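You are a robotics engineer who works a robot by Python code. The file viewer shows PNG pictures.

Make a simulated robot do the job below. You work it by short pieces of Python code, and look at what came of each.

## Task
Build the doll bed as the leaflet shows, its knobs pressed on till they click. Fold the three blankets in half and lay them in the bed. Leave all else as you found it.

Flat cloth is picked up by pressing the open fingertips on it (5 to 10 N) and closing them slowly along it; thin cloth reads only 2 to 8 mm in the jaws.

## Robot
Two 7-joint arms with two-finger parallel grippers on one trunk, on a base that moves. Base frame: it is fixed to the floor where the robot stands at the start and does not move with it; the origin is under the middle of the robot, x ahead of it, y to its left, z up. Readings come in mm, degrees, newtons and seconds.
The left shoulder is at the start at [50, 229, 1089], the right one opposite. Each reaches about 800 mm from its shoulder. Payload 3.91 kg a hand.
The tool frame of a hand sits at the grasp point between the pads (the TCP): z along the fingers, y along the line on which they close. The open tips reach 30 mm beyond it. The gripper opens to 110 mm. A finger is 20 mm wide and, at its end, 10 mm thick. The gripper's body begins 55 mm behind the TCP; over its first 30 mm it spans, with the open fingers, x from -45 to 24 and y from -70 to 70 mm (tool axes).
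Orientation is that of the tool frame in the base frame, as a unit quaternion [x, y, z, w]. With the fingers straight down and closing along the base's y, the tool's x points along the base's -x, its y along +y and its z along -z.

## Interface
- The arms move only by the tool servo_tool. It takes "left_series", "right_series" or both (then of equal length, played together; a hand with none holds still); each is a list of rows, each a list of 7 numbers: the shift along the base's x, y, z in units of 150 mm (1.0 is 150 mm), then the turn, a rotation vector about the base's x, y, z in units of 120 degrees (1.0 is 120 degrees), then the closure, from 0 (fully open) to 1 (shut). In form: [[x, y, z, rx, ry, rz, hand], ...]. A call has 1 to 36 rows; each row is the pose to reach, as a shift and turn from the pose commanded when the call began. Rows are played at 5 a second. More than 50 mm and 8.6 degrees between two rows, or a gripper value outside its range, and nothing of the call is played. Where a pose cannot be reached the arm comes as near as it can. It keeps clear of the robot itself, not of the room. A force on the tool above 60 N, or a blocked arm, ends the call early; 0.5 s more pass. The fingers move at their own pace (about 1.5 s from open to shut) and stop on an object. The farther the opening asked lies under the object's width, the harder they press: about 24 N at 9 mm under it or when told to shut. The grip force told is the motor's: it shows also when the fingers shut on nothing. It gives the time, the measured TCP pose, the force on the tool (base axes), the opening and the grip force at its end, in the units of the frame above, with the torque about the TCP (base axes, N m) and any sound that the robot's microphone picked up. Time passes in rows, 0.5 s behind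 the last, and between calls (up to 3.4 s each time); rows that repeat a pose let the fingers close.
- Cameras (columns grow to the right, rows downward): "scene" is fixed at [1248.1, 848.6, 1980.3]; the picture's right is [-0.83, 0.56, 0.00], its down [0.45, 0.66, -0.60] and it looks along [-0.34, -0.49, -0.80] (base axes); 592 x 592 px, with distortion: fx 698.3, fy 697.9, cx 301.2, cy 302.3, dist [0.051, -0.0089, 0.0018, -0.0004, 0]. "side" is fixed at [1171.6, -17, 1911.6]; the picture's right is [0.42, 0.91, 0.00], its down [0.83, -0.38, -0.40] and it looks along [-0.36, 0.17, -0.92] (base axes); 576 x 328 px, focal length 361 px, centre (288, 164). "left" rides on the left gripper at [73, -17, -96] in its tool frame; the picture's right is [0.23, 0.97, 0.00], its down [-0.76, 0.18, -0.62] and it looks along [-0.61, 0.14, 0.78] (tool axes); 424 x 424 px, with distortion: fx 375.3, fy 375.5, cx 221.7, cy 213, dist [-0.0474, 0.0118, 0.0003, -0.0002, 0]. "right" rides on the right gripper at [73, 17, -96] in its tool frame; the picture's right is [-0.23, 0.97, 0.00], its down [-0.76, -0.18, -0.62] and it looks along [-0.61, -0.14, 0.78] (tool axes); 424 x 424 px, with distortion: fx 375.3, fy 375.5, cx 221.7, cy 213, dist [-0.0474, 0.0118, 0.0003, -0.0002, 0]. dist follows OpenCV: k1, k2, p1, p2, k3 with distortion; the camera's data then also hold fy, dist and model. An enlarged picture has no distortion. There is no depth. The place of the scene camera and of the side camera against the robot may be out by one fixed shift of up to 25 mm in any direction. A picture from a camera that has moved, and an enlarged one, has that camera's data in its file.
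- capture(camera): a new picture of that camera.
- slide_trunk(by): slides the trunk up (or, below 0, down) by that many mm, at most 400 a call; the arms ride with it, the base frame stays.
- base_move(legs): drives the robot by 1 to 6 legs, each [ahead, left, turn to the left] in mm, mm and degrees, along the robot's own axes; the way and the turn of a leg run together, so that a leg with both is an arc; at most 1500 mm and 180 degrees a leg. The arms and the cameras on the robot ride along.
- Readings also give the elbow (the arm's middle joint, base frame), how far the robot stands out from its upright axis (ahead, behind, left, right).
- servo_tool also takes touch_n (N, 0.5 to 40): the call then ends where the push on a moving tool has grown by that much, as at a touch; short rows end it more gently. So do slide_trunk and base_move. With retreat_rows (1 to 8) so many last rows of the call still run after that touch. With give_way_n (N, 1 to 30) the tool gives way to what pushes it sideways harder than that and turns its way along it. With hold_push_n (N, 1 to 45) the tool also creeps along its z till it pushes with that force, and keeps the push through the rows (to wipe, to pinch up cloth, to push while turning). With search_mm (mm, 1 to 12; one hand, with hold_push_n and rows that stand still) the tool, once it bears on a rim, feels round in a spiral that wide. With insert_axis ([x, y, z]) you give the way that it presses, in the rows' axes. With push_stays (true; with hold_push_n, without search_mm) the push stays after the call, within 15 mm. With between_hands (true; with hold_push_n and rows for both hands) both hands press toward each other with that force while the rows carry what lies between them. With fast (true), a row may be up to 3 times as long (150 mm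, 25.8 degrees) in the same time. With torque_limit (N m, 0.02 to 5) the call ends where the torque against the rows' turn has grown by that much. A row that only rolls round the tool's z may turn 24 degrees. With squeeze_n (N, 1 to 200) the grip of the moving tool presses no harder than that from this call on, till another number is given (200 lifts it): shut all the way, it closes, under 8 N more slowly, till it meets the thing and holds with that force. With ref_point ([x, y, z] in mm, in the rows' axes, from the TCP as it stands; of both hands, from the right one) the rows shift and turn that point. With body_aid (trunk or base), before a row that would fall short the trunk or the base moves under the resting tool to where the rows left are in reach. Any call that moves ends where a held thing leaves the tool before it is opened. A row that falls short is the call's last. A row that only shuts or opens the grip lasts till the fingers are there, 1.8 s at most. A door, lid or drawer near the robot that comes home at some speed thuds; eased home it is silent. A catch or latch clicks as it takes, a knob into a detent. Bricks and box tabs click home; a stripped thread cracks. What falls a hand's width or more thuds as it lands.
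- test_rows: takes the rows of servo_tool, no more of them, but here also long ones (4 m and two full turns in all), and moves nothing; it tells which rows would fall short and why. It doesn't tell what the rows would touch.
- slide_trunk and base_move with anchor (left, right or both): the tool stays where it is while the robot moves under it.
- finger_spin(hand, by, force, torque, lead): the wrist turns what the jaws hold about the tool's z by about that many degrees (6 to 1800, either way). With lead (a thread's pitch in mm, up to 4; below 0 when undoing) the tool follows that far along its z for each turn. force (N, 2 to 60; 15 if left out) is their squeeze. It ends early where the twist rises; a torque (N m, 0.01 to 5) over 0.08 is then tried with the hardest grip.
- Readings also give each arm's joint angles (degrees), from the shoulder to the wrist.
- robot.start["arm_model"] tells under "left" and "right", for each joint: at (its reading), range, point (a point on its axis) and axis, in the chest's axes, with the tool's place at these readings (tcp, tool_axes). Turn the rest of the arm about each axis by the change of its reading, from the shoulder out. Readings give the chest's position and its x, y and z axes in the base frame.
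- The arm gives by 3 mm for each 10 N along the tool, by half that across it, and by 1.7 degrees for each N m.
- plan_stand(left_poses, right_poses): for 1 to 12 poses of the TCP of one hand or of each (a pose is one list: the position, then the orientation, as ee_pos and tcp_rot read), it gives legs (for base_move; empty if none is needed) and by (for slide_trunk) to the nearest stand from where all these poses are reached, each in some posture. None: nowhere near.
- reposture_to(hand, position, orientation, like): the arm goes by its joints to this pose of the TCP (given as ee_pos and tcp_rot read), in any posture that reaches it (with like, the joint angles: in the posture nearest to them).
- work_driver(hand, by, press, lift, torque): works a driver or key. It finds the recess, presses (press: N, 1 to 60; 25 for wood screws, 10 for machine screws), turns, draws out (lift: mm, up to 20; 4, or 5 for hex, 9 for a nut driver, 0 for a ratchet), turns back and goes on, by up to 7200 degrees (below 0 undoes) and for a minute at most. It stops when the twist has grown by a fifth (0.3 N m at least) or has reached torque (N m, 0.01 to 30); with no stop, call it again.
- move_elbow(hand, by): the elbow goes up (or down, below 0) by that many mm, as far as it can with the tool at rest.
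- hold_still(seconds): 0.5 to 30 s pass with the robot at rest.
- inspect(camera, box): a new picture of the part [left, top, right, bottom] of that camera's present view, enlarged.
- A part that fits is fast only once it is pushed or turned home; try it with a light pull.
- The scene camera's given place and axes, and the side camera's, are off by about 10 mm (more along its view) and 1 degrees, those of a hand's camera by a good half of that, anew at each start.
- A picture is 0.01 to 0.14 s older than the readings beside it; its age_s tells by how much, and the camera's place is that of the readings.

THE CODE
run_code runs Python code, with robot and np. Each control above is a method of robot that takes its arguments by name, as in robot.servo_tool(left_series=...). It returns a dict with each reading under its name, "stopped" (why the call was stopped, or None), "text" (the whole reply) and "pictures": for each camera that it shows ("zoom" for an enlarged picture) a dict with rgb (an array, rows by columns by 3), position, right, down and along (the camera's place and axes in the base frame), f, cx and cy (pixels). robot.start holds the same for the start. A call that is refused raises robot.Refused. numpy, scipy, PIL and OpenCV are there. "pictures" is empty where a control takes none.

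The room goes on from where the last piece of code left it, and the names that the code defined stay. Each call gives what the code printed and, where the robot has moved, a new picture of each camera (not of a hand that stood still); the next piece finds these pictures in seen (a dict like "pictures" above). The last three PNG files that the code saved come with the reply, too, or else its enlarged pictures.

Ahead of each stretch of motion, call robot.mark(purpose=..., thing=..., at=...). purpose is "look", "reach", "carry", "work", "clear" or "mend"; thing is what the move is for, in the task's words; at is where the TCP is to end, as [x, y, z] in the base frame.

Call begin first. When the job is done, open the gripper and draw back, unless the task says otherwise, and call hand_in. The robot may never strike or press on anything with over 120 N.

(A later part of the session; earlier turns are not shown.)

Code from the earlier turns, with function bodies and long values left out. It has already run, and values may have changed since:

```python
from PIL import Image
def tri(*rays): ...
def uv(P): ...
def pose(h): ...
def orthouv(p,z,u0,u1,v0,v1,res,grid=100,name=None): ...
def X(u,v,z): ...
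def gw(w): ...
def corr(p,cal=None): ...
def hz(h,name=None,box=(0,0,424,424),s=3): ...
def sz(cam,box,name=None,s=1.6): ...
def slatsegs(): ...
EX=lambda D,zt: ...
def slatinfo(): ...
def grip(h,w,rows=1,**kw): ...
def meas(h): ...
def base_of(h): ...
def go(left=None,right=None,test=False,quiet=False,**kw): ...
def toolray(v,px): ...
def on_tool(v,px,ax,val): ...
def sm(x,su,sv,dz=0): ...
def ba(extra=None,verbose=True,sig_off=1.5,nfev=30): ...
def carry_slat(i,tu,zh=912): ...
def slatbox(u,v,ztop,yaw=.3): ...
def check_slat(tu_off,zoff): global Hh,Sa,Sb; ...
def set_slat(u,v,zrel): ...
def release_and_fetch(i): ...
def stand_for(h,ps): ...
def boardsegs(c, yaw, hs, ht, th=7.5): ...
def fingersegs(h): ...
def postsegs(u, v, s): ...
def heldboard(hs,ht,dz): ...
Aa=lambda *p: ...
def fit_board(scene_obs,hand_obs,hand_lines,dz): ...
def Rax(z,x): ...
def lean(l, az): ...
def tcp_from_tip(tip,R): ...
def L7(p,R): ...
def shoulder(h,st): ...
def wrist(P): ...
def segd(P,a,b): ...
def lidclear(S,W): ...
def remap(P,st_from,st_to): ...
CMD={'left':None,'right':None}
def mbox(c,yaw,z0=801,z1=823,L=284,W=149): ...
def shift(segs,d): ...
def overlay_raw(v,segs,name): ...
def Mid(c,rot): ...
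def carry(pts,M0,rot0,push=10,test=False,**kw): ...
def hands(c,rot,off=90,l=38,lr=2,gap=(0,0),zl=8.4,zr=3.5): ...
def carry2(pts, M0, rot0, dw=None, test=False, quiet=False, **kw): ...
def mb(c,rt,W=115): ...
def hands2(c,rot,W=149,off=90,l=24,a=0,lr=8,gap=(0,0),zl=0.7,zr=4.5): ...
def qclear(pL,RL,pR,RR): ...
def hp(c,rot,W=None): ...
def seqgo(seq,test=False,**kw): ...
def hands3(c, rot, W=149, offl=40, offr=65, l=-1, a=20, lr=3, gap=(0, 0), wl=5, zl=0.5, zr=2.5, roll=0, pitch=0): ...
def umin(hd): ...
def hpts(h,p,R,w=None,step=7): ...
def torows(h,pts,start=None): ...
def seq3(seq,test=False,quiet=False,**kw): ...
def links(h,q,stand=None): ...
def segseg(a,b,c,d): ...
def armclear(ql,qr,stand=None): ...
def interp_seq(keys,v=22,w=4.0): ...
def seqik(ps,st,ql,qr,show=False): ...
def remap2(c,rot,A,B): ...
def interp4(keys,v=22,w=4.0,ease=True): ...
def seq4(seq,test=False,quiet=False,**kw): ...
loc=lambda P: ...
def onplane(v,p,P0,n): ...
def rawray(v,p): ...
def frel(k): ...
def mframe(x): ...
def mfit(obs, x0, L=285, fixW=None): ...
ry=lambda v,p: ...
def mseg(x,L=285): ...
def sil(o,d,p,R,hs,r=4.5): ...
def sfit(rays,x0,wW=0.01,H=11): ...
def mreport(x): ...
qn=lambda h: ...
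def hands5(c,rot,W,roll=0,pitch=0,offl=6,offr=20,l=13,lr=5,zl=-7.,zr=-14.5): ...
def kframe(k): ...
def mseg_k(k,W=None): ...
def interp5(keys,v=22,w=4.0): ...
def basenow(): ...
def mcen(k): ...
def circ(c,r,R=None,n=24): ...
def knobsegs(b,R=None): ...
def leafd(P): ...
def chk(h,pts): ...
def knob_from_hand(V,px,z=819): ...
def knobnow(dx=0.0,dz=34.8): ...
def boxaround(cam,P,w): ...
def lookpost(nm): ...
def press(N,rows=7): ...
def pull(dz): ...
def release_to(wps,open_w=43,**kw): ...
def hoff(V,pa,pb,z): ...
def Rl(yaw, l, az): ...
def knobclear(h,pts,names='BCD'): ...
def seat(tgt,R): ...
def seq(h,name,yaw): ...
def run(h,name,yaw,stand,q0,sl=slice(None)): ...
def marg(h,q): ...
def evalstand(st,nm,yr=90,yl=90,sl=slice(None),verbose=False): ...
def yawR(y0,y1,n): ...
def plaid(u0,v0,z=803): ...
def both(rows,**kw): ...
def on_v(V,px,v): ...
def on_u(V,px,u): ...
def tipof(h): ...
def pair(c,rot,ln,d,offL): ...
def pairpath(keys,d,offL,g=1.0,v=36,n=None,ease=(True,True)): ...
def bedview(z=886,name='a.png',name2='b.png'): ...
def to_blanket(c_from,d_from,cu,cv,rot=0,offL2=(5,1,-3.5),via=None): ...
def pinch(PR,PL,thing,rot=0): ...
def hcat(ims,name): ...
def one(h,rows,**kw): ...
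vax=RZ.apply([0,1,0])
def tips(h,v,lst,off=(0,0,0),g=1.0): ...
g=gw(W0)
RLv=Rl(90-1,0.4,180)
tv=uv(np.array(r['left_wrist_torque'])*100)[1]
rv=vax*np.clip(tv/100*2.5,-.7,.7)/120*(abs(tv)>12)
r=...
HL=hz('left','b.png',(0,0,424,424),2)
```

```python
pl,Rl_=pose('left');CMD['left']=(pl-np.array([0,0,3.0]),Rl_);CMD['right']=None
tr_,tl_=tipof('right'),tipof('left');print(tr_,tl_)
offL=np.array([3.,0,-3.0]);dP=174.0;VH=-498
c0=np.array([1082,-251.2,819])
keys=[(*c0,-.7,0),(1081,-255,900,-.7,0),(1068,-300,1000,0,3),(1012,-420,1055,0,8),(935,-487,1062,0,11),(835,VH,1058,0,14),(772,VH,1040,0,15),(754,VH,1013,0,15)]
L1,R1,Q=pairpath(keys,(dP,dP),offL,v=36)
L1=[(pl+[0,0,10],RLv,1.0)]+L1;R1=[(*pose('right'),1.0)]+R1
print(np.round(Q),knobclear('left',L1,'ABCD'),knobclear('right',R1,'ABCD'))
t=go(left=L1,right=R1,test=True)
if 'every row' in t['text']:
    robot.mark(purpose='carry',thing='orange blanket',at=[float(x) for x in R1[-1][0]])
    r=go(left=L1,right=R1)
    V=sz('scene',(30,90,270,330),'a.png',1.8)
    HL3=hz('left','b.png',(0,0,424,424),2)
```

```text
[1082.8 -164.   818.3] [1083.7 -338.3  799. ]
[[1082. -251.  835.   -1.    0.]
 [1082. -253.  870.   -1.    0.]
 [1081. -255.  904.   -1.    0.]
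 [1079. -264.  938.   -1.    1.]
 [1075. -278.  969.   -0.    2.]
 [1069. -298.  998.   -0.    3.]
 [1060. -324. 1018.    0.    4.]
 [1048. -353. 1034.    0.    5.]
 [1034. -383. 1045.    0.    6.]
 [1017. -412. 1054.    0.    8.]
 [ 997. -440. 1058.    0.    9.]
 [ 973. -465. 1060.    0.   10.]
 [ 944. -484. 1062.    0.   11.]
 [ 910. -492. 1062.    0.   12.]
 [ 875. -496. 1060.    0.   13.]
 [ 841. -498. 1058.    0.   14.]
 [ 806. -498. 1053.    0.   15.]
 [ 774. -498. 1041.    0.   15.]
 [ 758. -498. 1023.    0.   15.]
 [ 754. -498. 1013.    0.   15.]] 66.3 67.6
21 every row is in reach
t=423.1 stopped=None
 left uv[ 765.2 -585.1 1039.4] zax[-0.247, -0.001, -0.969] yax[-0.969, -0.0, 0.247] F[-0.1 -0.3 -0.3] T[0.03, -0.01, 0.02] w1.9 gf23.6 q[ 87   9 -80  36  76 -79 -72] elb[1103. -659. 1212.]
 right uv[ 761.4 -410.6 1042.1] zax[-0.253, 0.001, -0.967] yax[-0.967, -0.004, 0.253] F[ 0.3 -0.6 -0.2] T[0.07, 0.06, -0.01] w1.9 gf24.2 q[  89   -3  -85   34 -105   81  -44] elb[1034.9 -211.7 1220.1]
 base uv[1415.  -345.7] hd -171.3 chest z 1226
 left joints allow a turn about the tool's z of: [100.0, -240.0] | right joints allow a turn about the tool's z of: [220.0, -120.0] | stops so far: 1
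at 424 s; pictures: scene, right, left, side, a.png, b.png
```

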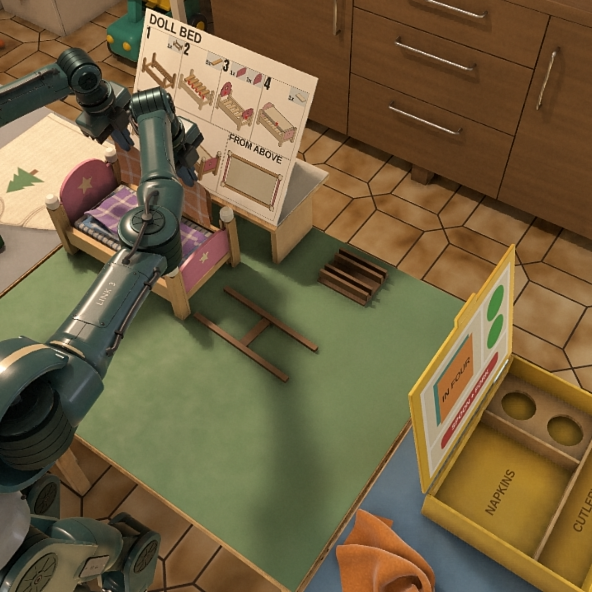

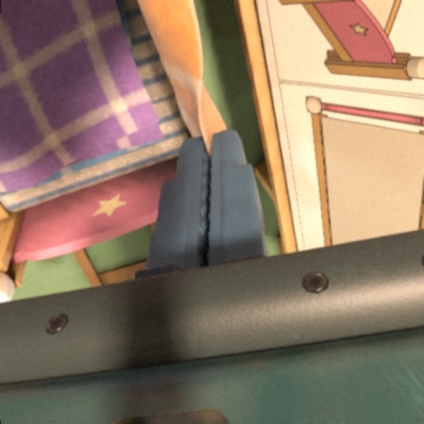

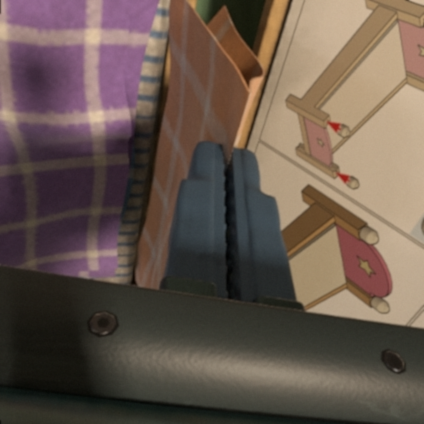

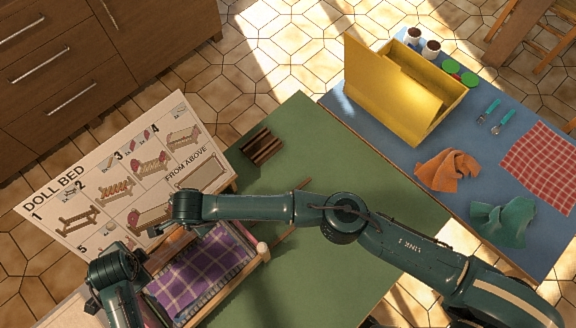

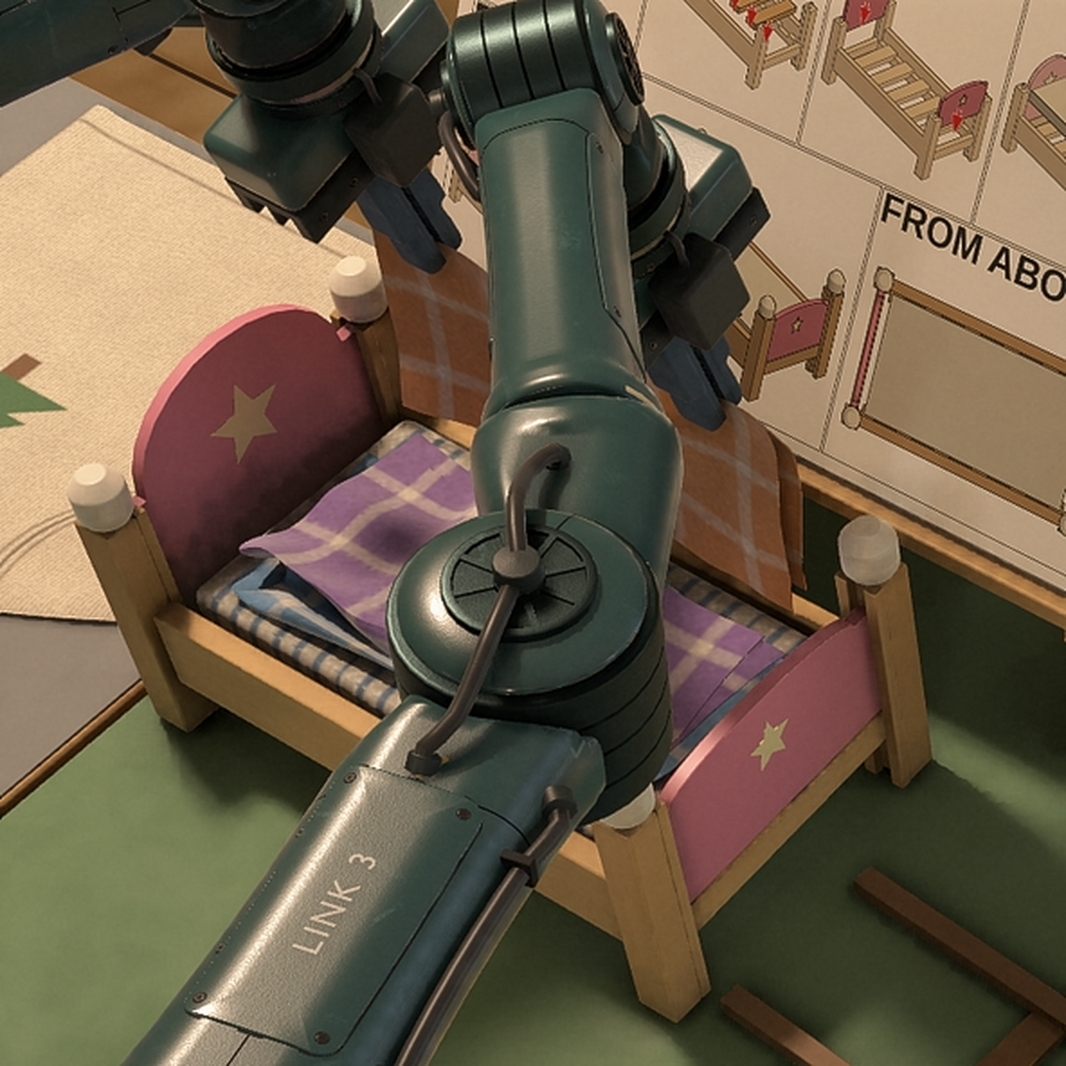

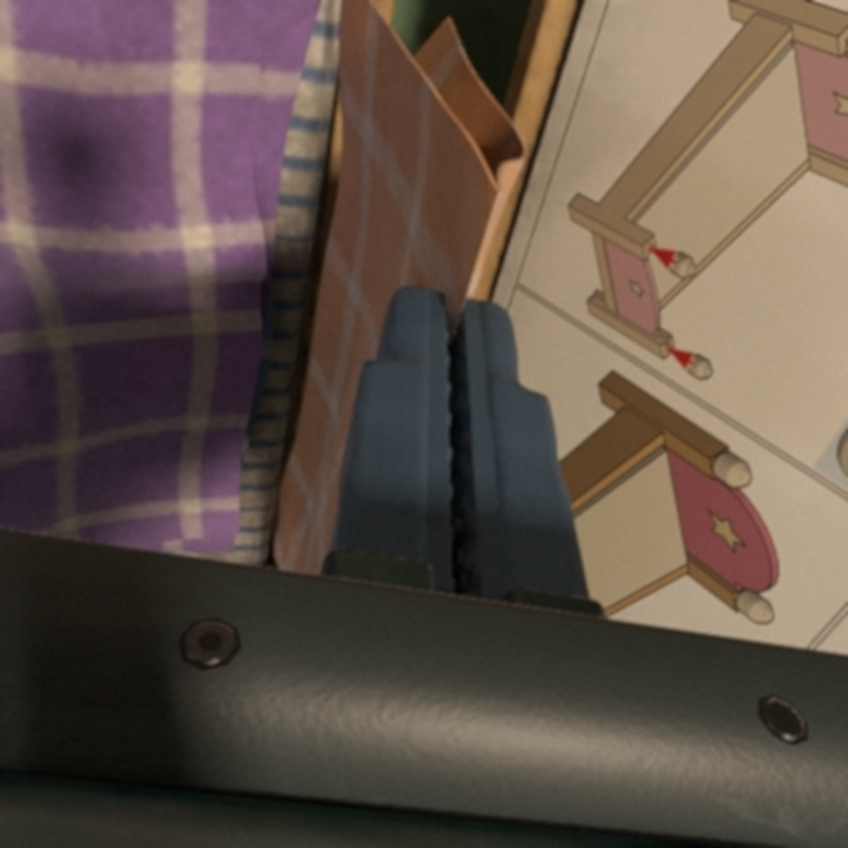

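```python
keys2=[(754,VH,1013,0,15),(768,VH,1008,0,16),(781,VH,996,0,18),(806,VH,972,0,24),(835,VH,947,0,31),(860,VH,928,0,37),(876,VH,919,0,40)]
L2,R2,Q2=pairpath(keys2,dP+.5,offL,v=17)
print(knobclear('left',L2,'ABCD'),knobclear('right',R2,'ABCD'))
robot.mark(purpose='carry',thing='orange blanket',at=[float(x) for x in R2[-1][0]])
r=go(left=L2,right=R2)
A,B=bedview(892)
```

```text
38.3 22.8
t=426.4 stopped=None
 left uv[ 898.5 -586.1  939. ] zax[-0.643, 0.002, -0.766] yax[-0.766, 0.005, 0.643] F[ 0.  -0.2 -0.6] T[-0.05, 0.07, 0.04] w1.9 gf24.1 q[ 70  43 -91 104  36 -59 -23] elb[1210.5 -812.1 1144.9]
 right uv[ 896.1 -411.1  941.9] zax[-0.647, -0.008, -0.763] yax[-0.763, -0.004, 0.647] F[ 0.4 -0.4 -0.3] T[0.03, 0.07, -0.01] w1.9 gf24.0 q[  79   14 -102   94 -143   80   10] elb[1030.4 -119.6 1163.1]
 base uv[1415.  -345.7] hd -171.3 chest z 1226
 left joints allow a turn about the tool's z of: [190.0, -260.0] | right joints allow a turn about the tool's z of: [180.0, -210.0] | stops so far: 1
at 426 s; pictures: scene, right, left, side, a.png, b.png
```

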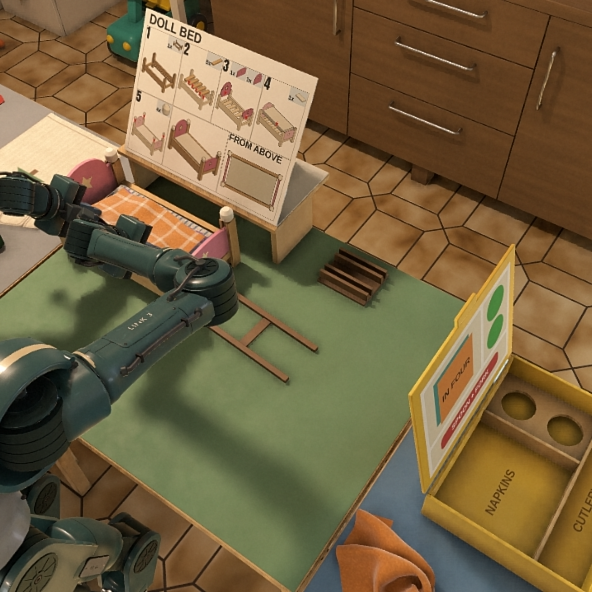

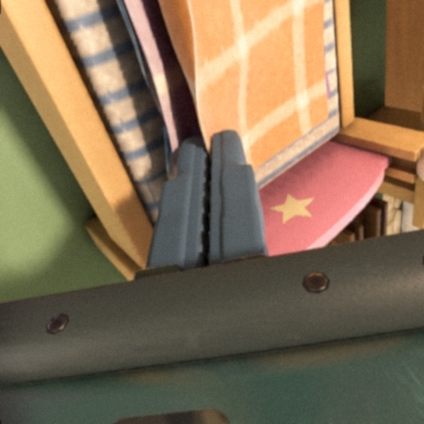

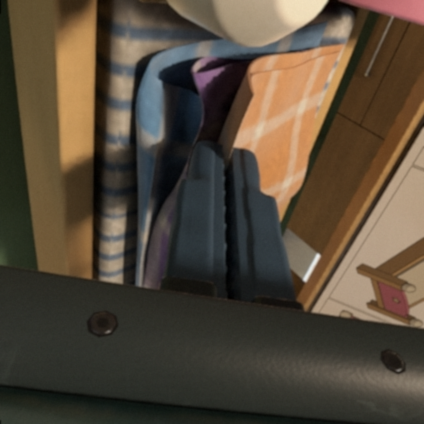

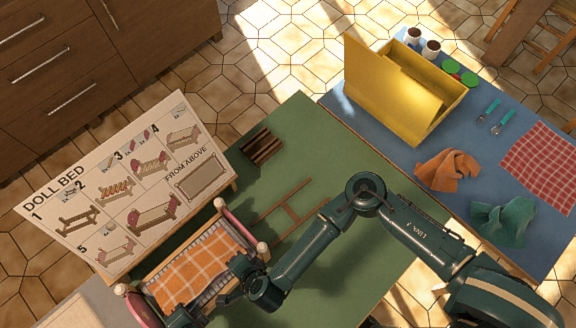

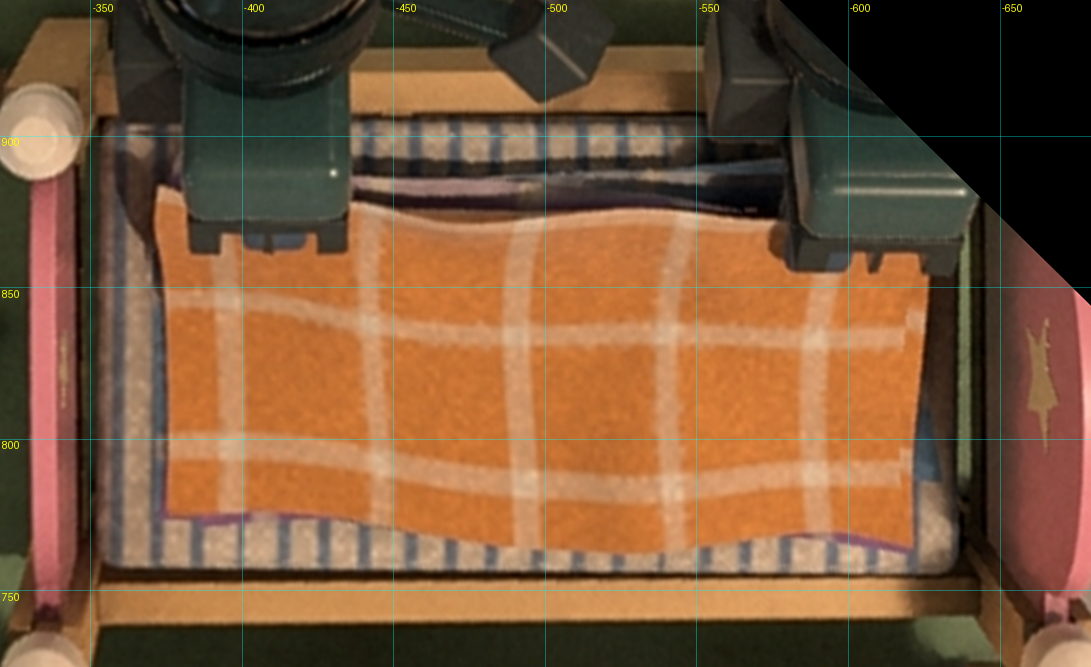

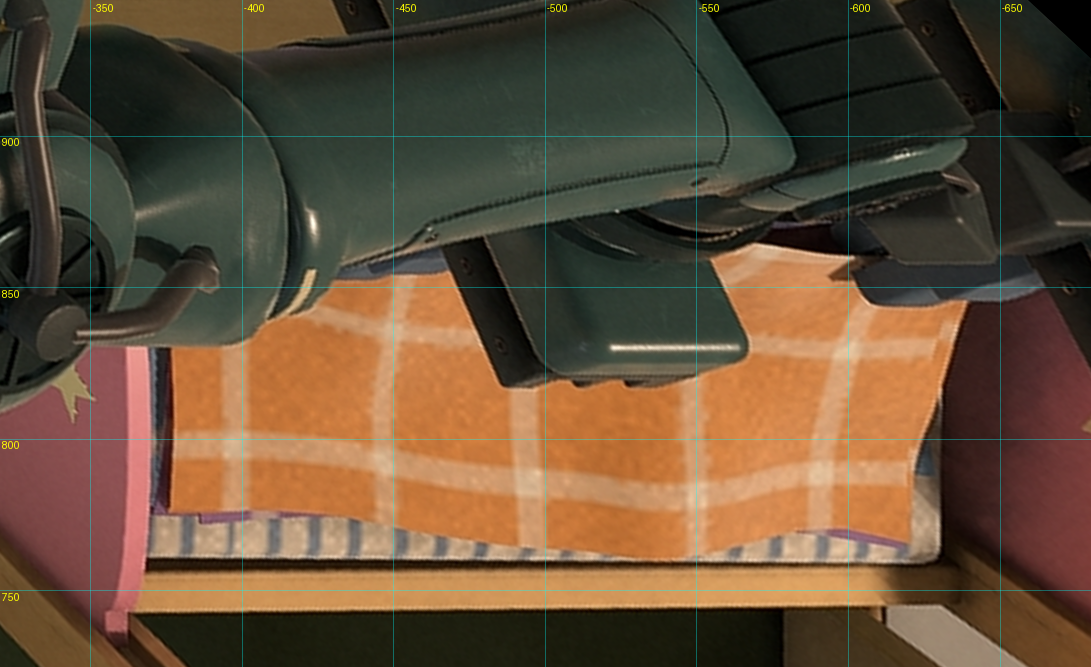

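```python
keys=[(876,VH,919,0,40),(909,VH,958,0,40),(985,VH+10,1000,0,28),(1075,VH+25,1020,0,12)]
L4,R4,Q=pairpath(keys,(dP,dP+25),offL,v=34)
gs=[gw(17+(110-17)*np.clip((i-1)/4,0,1)) for i in range(len(L4))]
L4=[(p_,R_,g_) for (p_,R_,_),g_ in zip(L4,gs)];R4=[(p_,R_,g_) for (p_,R_,_),g_ in zip(R4,gs)]
print(knobclear('left',L4,'ABCD'),knobclear('right',R4,'ABCD'))
robot.mark(purpose='clear',thing='orange blanket',at=[float(x) for x in R4[-1][0]])
r=both([[0,0,0,0,0,0,gw(17)]])
t=go(left=L4,right=R4,test=True)
if 'every row' in t['text']:
    r=go(left=L4,right=R4,squeeze_n=200)
    A,B=bedview(893,name2='x.png')
    V=sz('scene',(35,140,255,330),'b.png',2.0)
    orthouv(corr(A),893,725,945,-680,-320,0.33,grid=50,name='a.png')
    V2=sz('side',(100,180,290,328),'c.png',1.8)
```

```text
40.5 33.8
t=427.2 stopped=None
 left uv[ 897.9 -584.9  939. ] zax[-0.648, -0.002, -0.762] yax[-0.762, 0.008, 0.648] F[-0.1 -0.3 -0.8] T[-0.05, 0.1, 0.04] w17.0 gf0.2 q[ 70  43 -91 104  35 -59 -22] elb[1209.7 -810.6 1145.1]
 right uv[ 896.  -411.2  942. ] zax[-0.647, -0.008, -0.763] yax[-0.763, -0.004, 0.647] F[ 0.5 -0.2 -0.4] T[0.0, 0.09, 0.02] w17.0 gf0.0 q[  79   14 -102   94 -143   80   10] elb[1030.4 -119.6 1163.1]
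 base uv[1415.  -345.7] hd -171.3 chest z 1226
 left joints allow a turn about the tool's z of: [190.0, -260.0] | right joints allow a turn about the tool's z of: [180.0, -210.0] | stops so far: 1
9 every row is in reach
t=429.5 stopped=None
 left uv[1084.9 -573.1 1046.3] zax[-0.209, -0.001, -0.978] yax[-0.978, -0.004, 0.209] F[-0.3 -0.8 -0.4] T[0.07, 0.0, 0.0] w109.9 gf0.3 q[ 86  54 -84 133  79 -90 -20] elb[1243.9 -848.7 1213. ]
 right uv[1080.7 -373.6 1049.5] zax[-0.212, 0.005, -0.977] yax[-0.977, 0.001, 0.212] F[ 0.3 -0.2  0. ] T[0.02, 0.05, 0.0] w109.9 gf0.0 q[  88   20  -86  123 -101   99   21] elb[1027.3  -89.8 1213. ]
 base uv[1415.  -345.7] hd -171.3 chest z 1224
 left joints allow a turn about the tool's z of: [150.0, -190.0] | right joints allow a turn about the tool's z of: [150.0, -190.0] | stops so far: 1
at 429 s; pictures: scene, right, left, side, b.png, a.png, c.png
```

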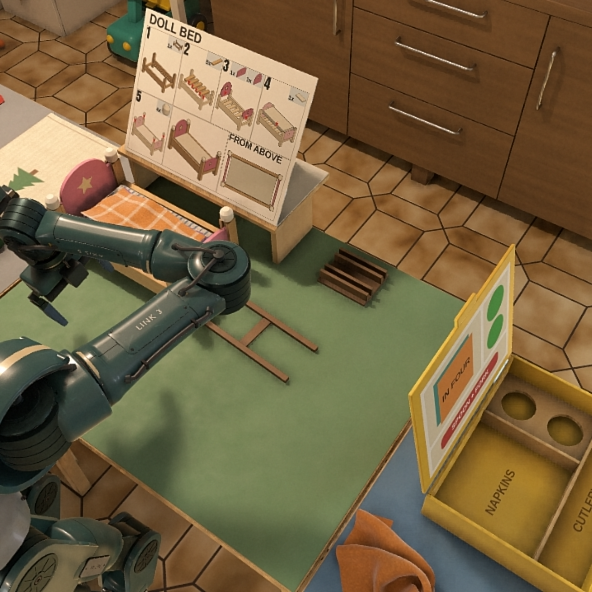

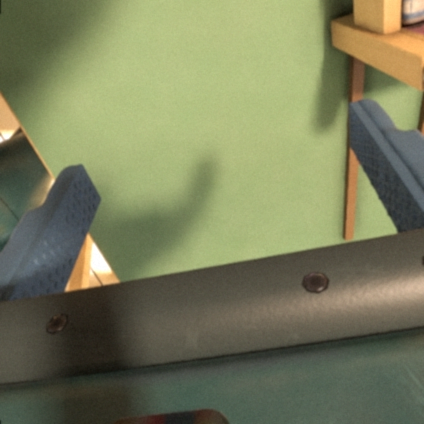

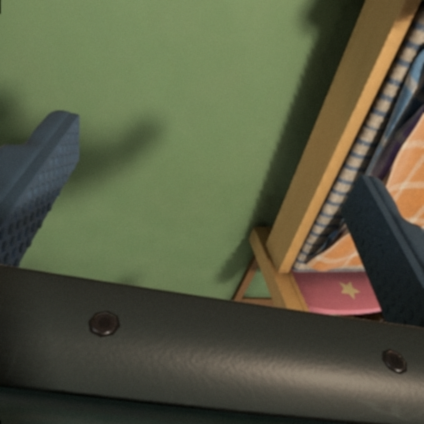

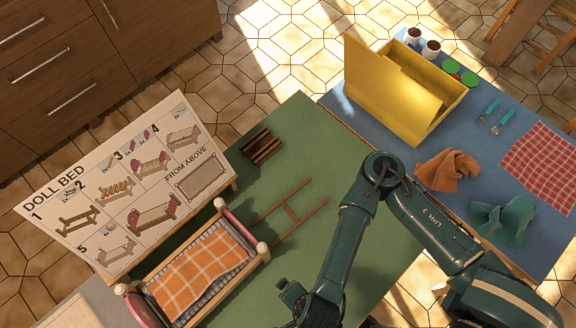

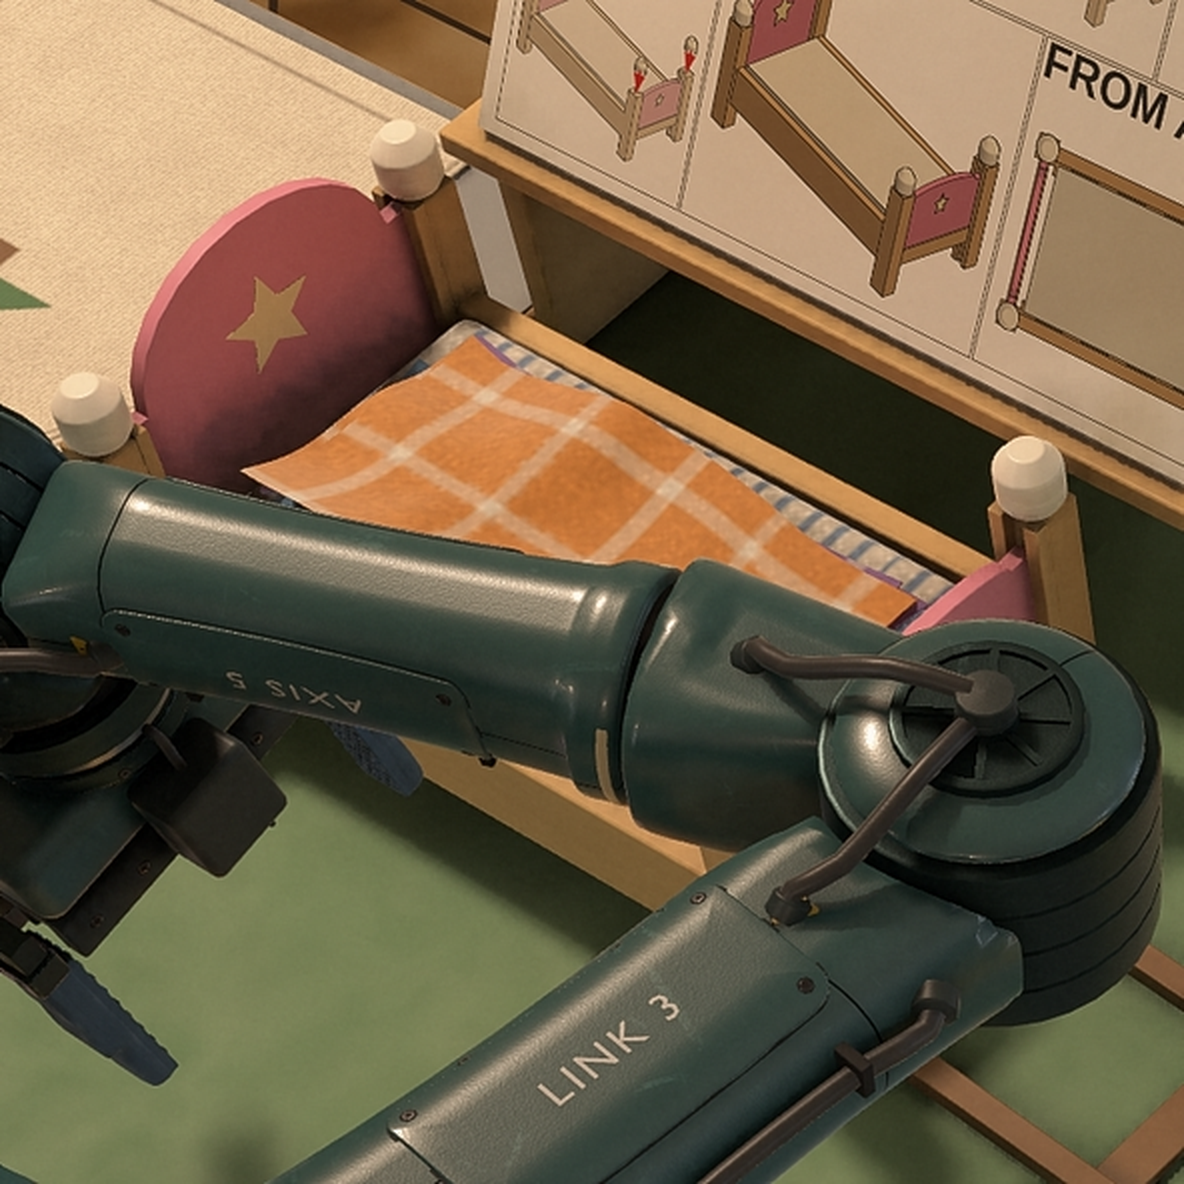

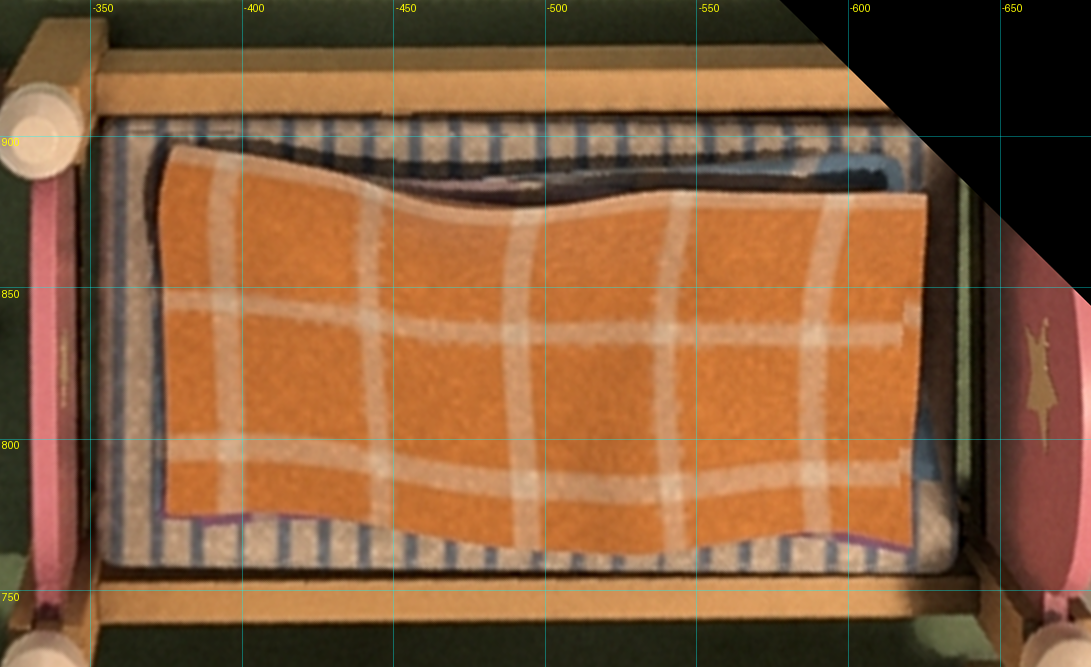

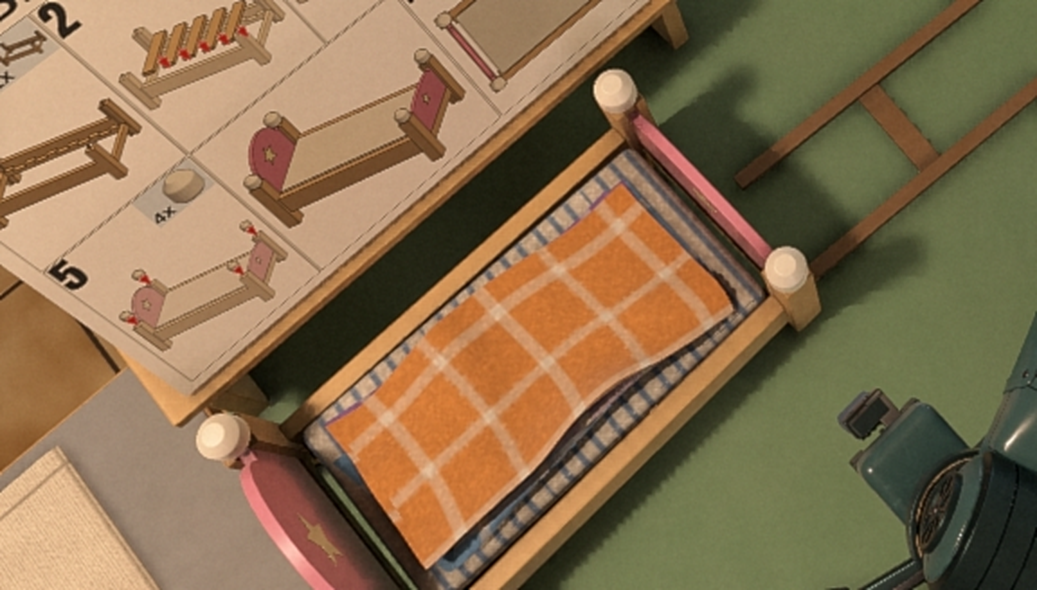

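```python
P_,e=tri(ry(V,(243,467)),ry(V2,(428,568)));print('orange fold, head end',uv(P_),e)
P_,e=tri(ry(V,(473,334)),ry(V2,(326,421)));print('orange edge, head end',uv(P_),e)
for n,a,b in(('A',(402,131),(218,435)),('B',(85,384),None),('C',(1031,449),(615,86)),('D',None,(787,266))):
    if a and b:
        P_,e=tri(ry(V,a),ry(V2,b));print(n,uv(P_),e)
HL=hz('left','a.png',(264,0,424,330),2.2)
def cmp(cam,name):
    a=robot.start['pictures'][cam]['rgb'];b=robot.capture(camera=cam)['pictures'][cam]['rgb']
    im=np.concatenate([a,b],1 if cam=='scene' else 0);Image.fromarray(im).resize((int(im.shape[1]*1.6),int(im.shape[0]*1.6)),Image.LANCZOS).save(name)
cmp('scene','b.png');cmp('side','c.png')
```

```text
orange fold, head end [ 886.3 -619.   918.1] [0.1, 0.1]
orange edge, head end [ 763.7 -618.8  892.9] [2.0, 2.0]
A [ 746.4 -655.   968.4] [0.8, 0.8]
C [ 742.8 -337.5  966.7] [1.6, 1.6]
at 429 s; pictures: a.png, b.png, c.png
```

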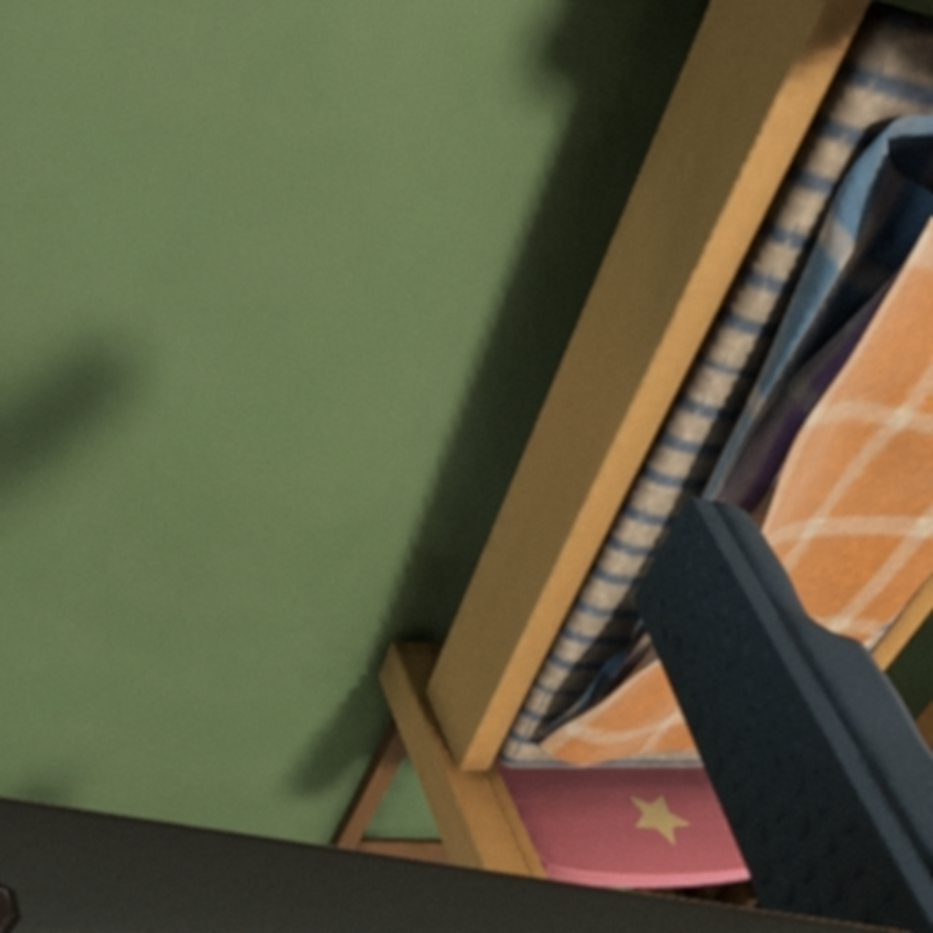

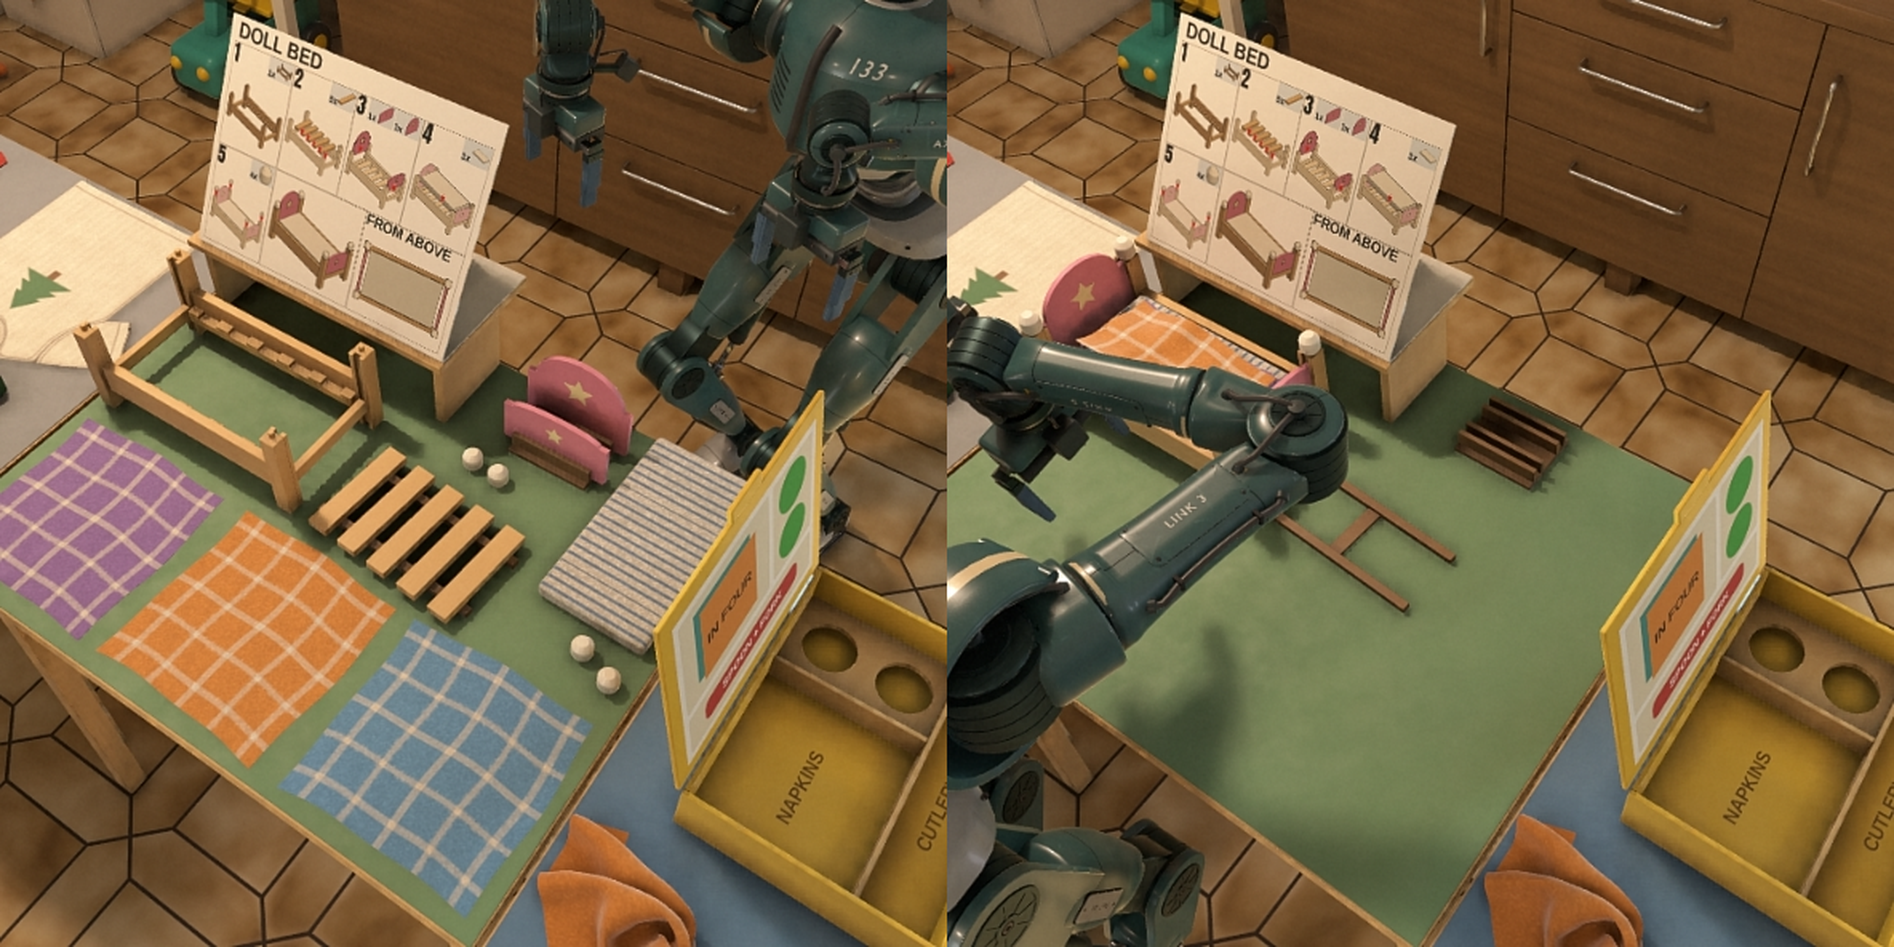

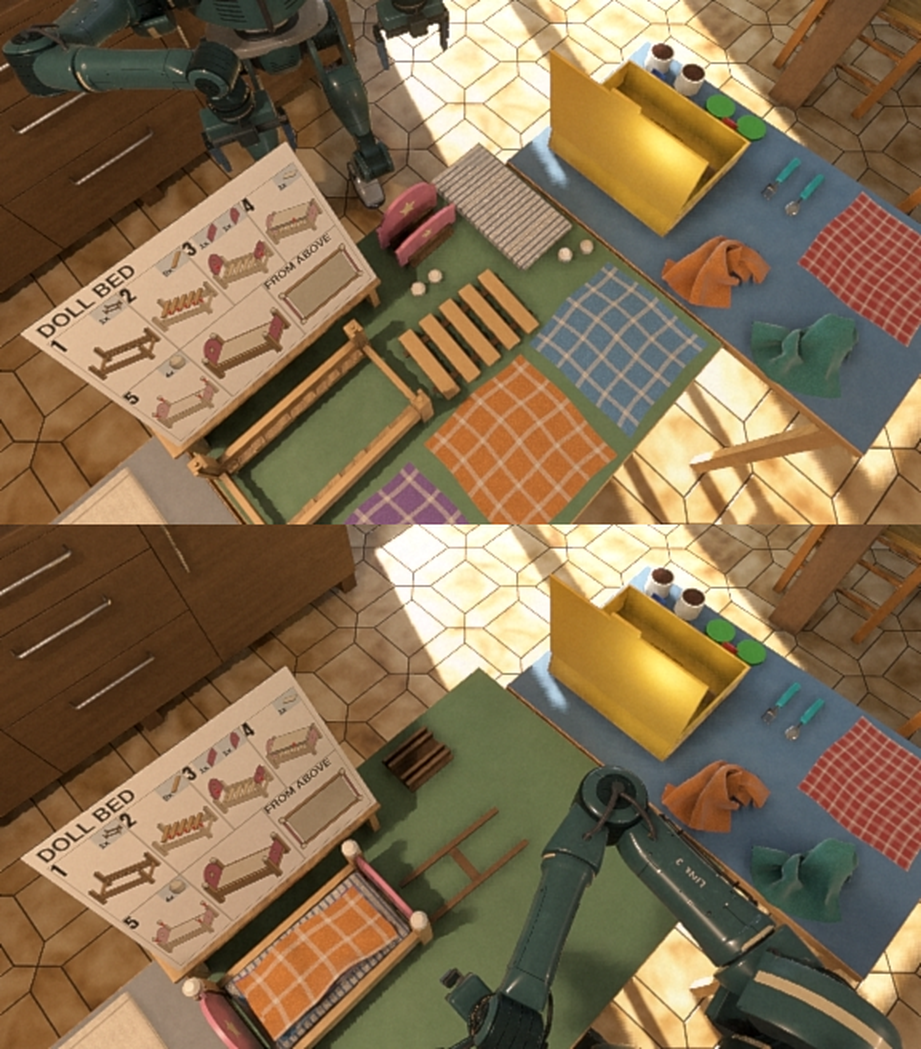

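Request:
hand_in()

```text
Handed in.
```

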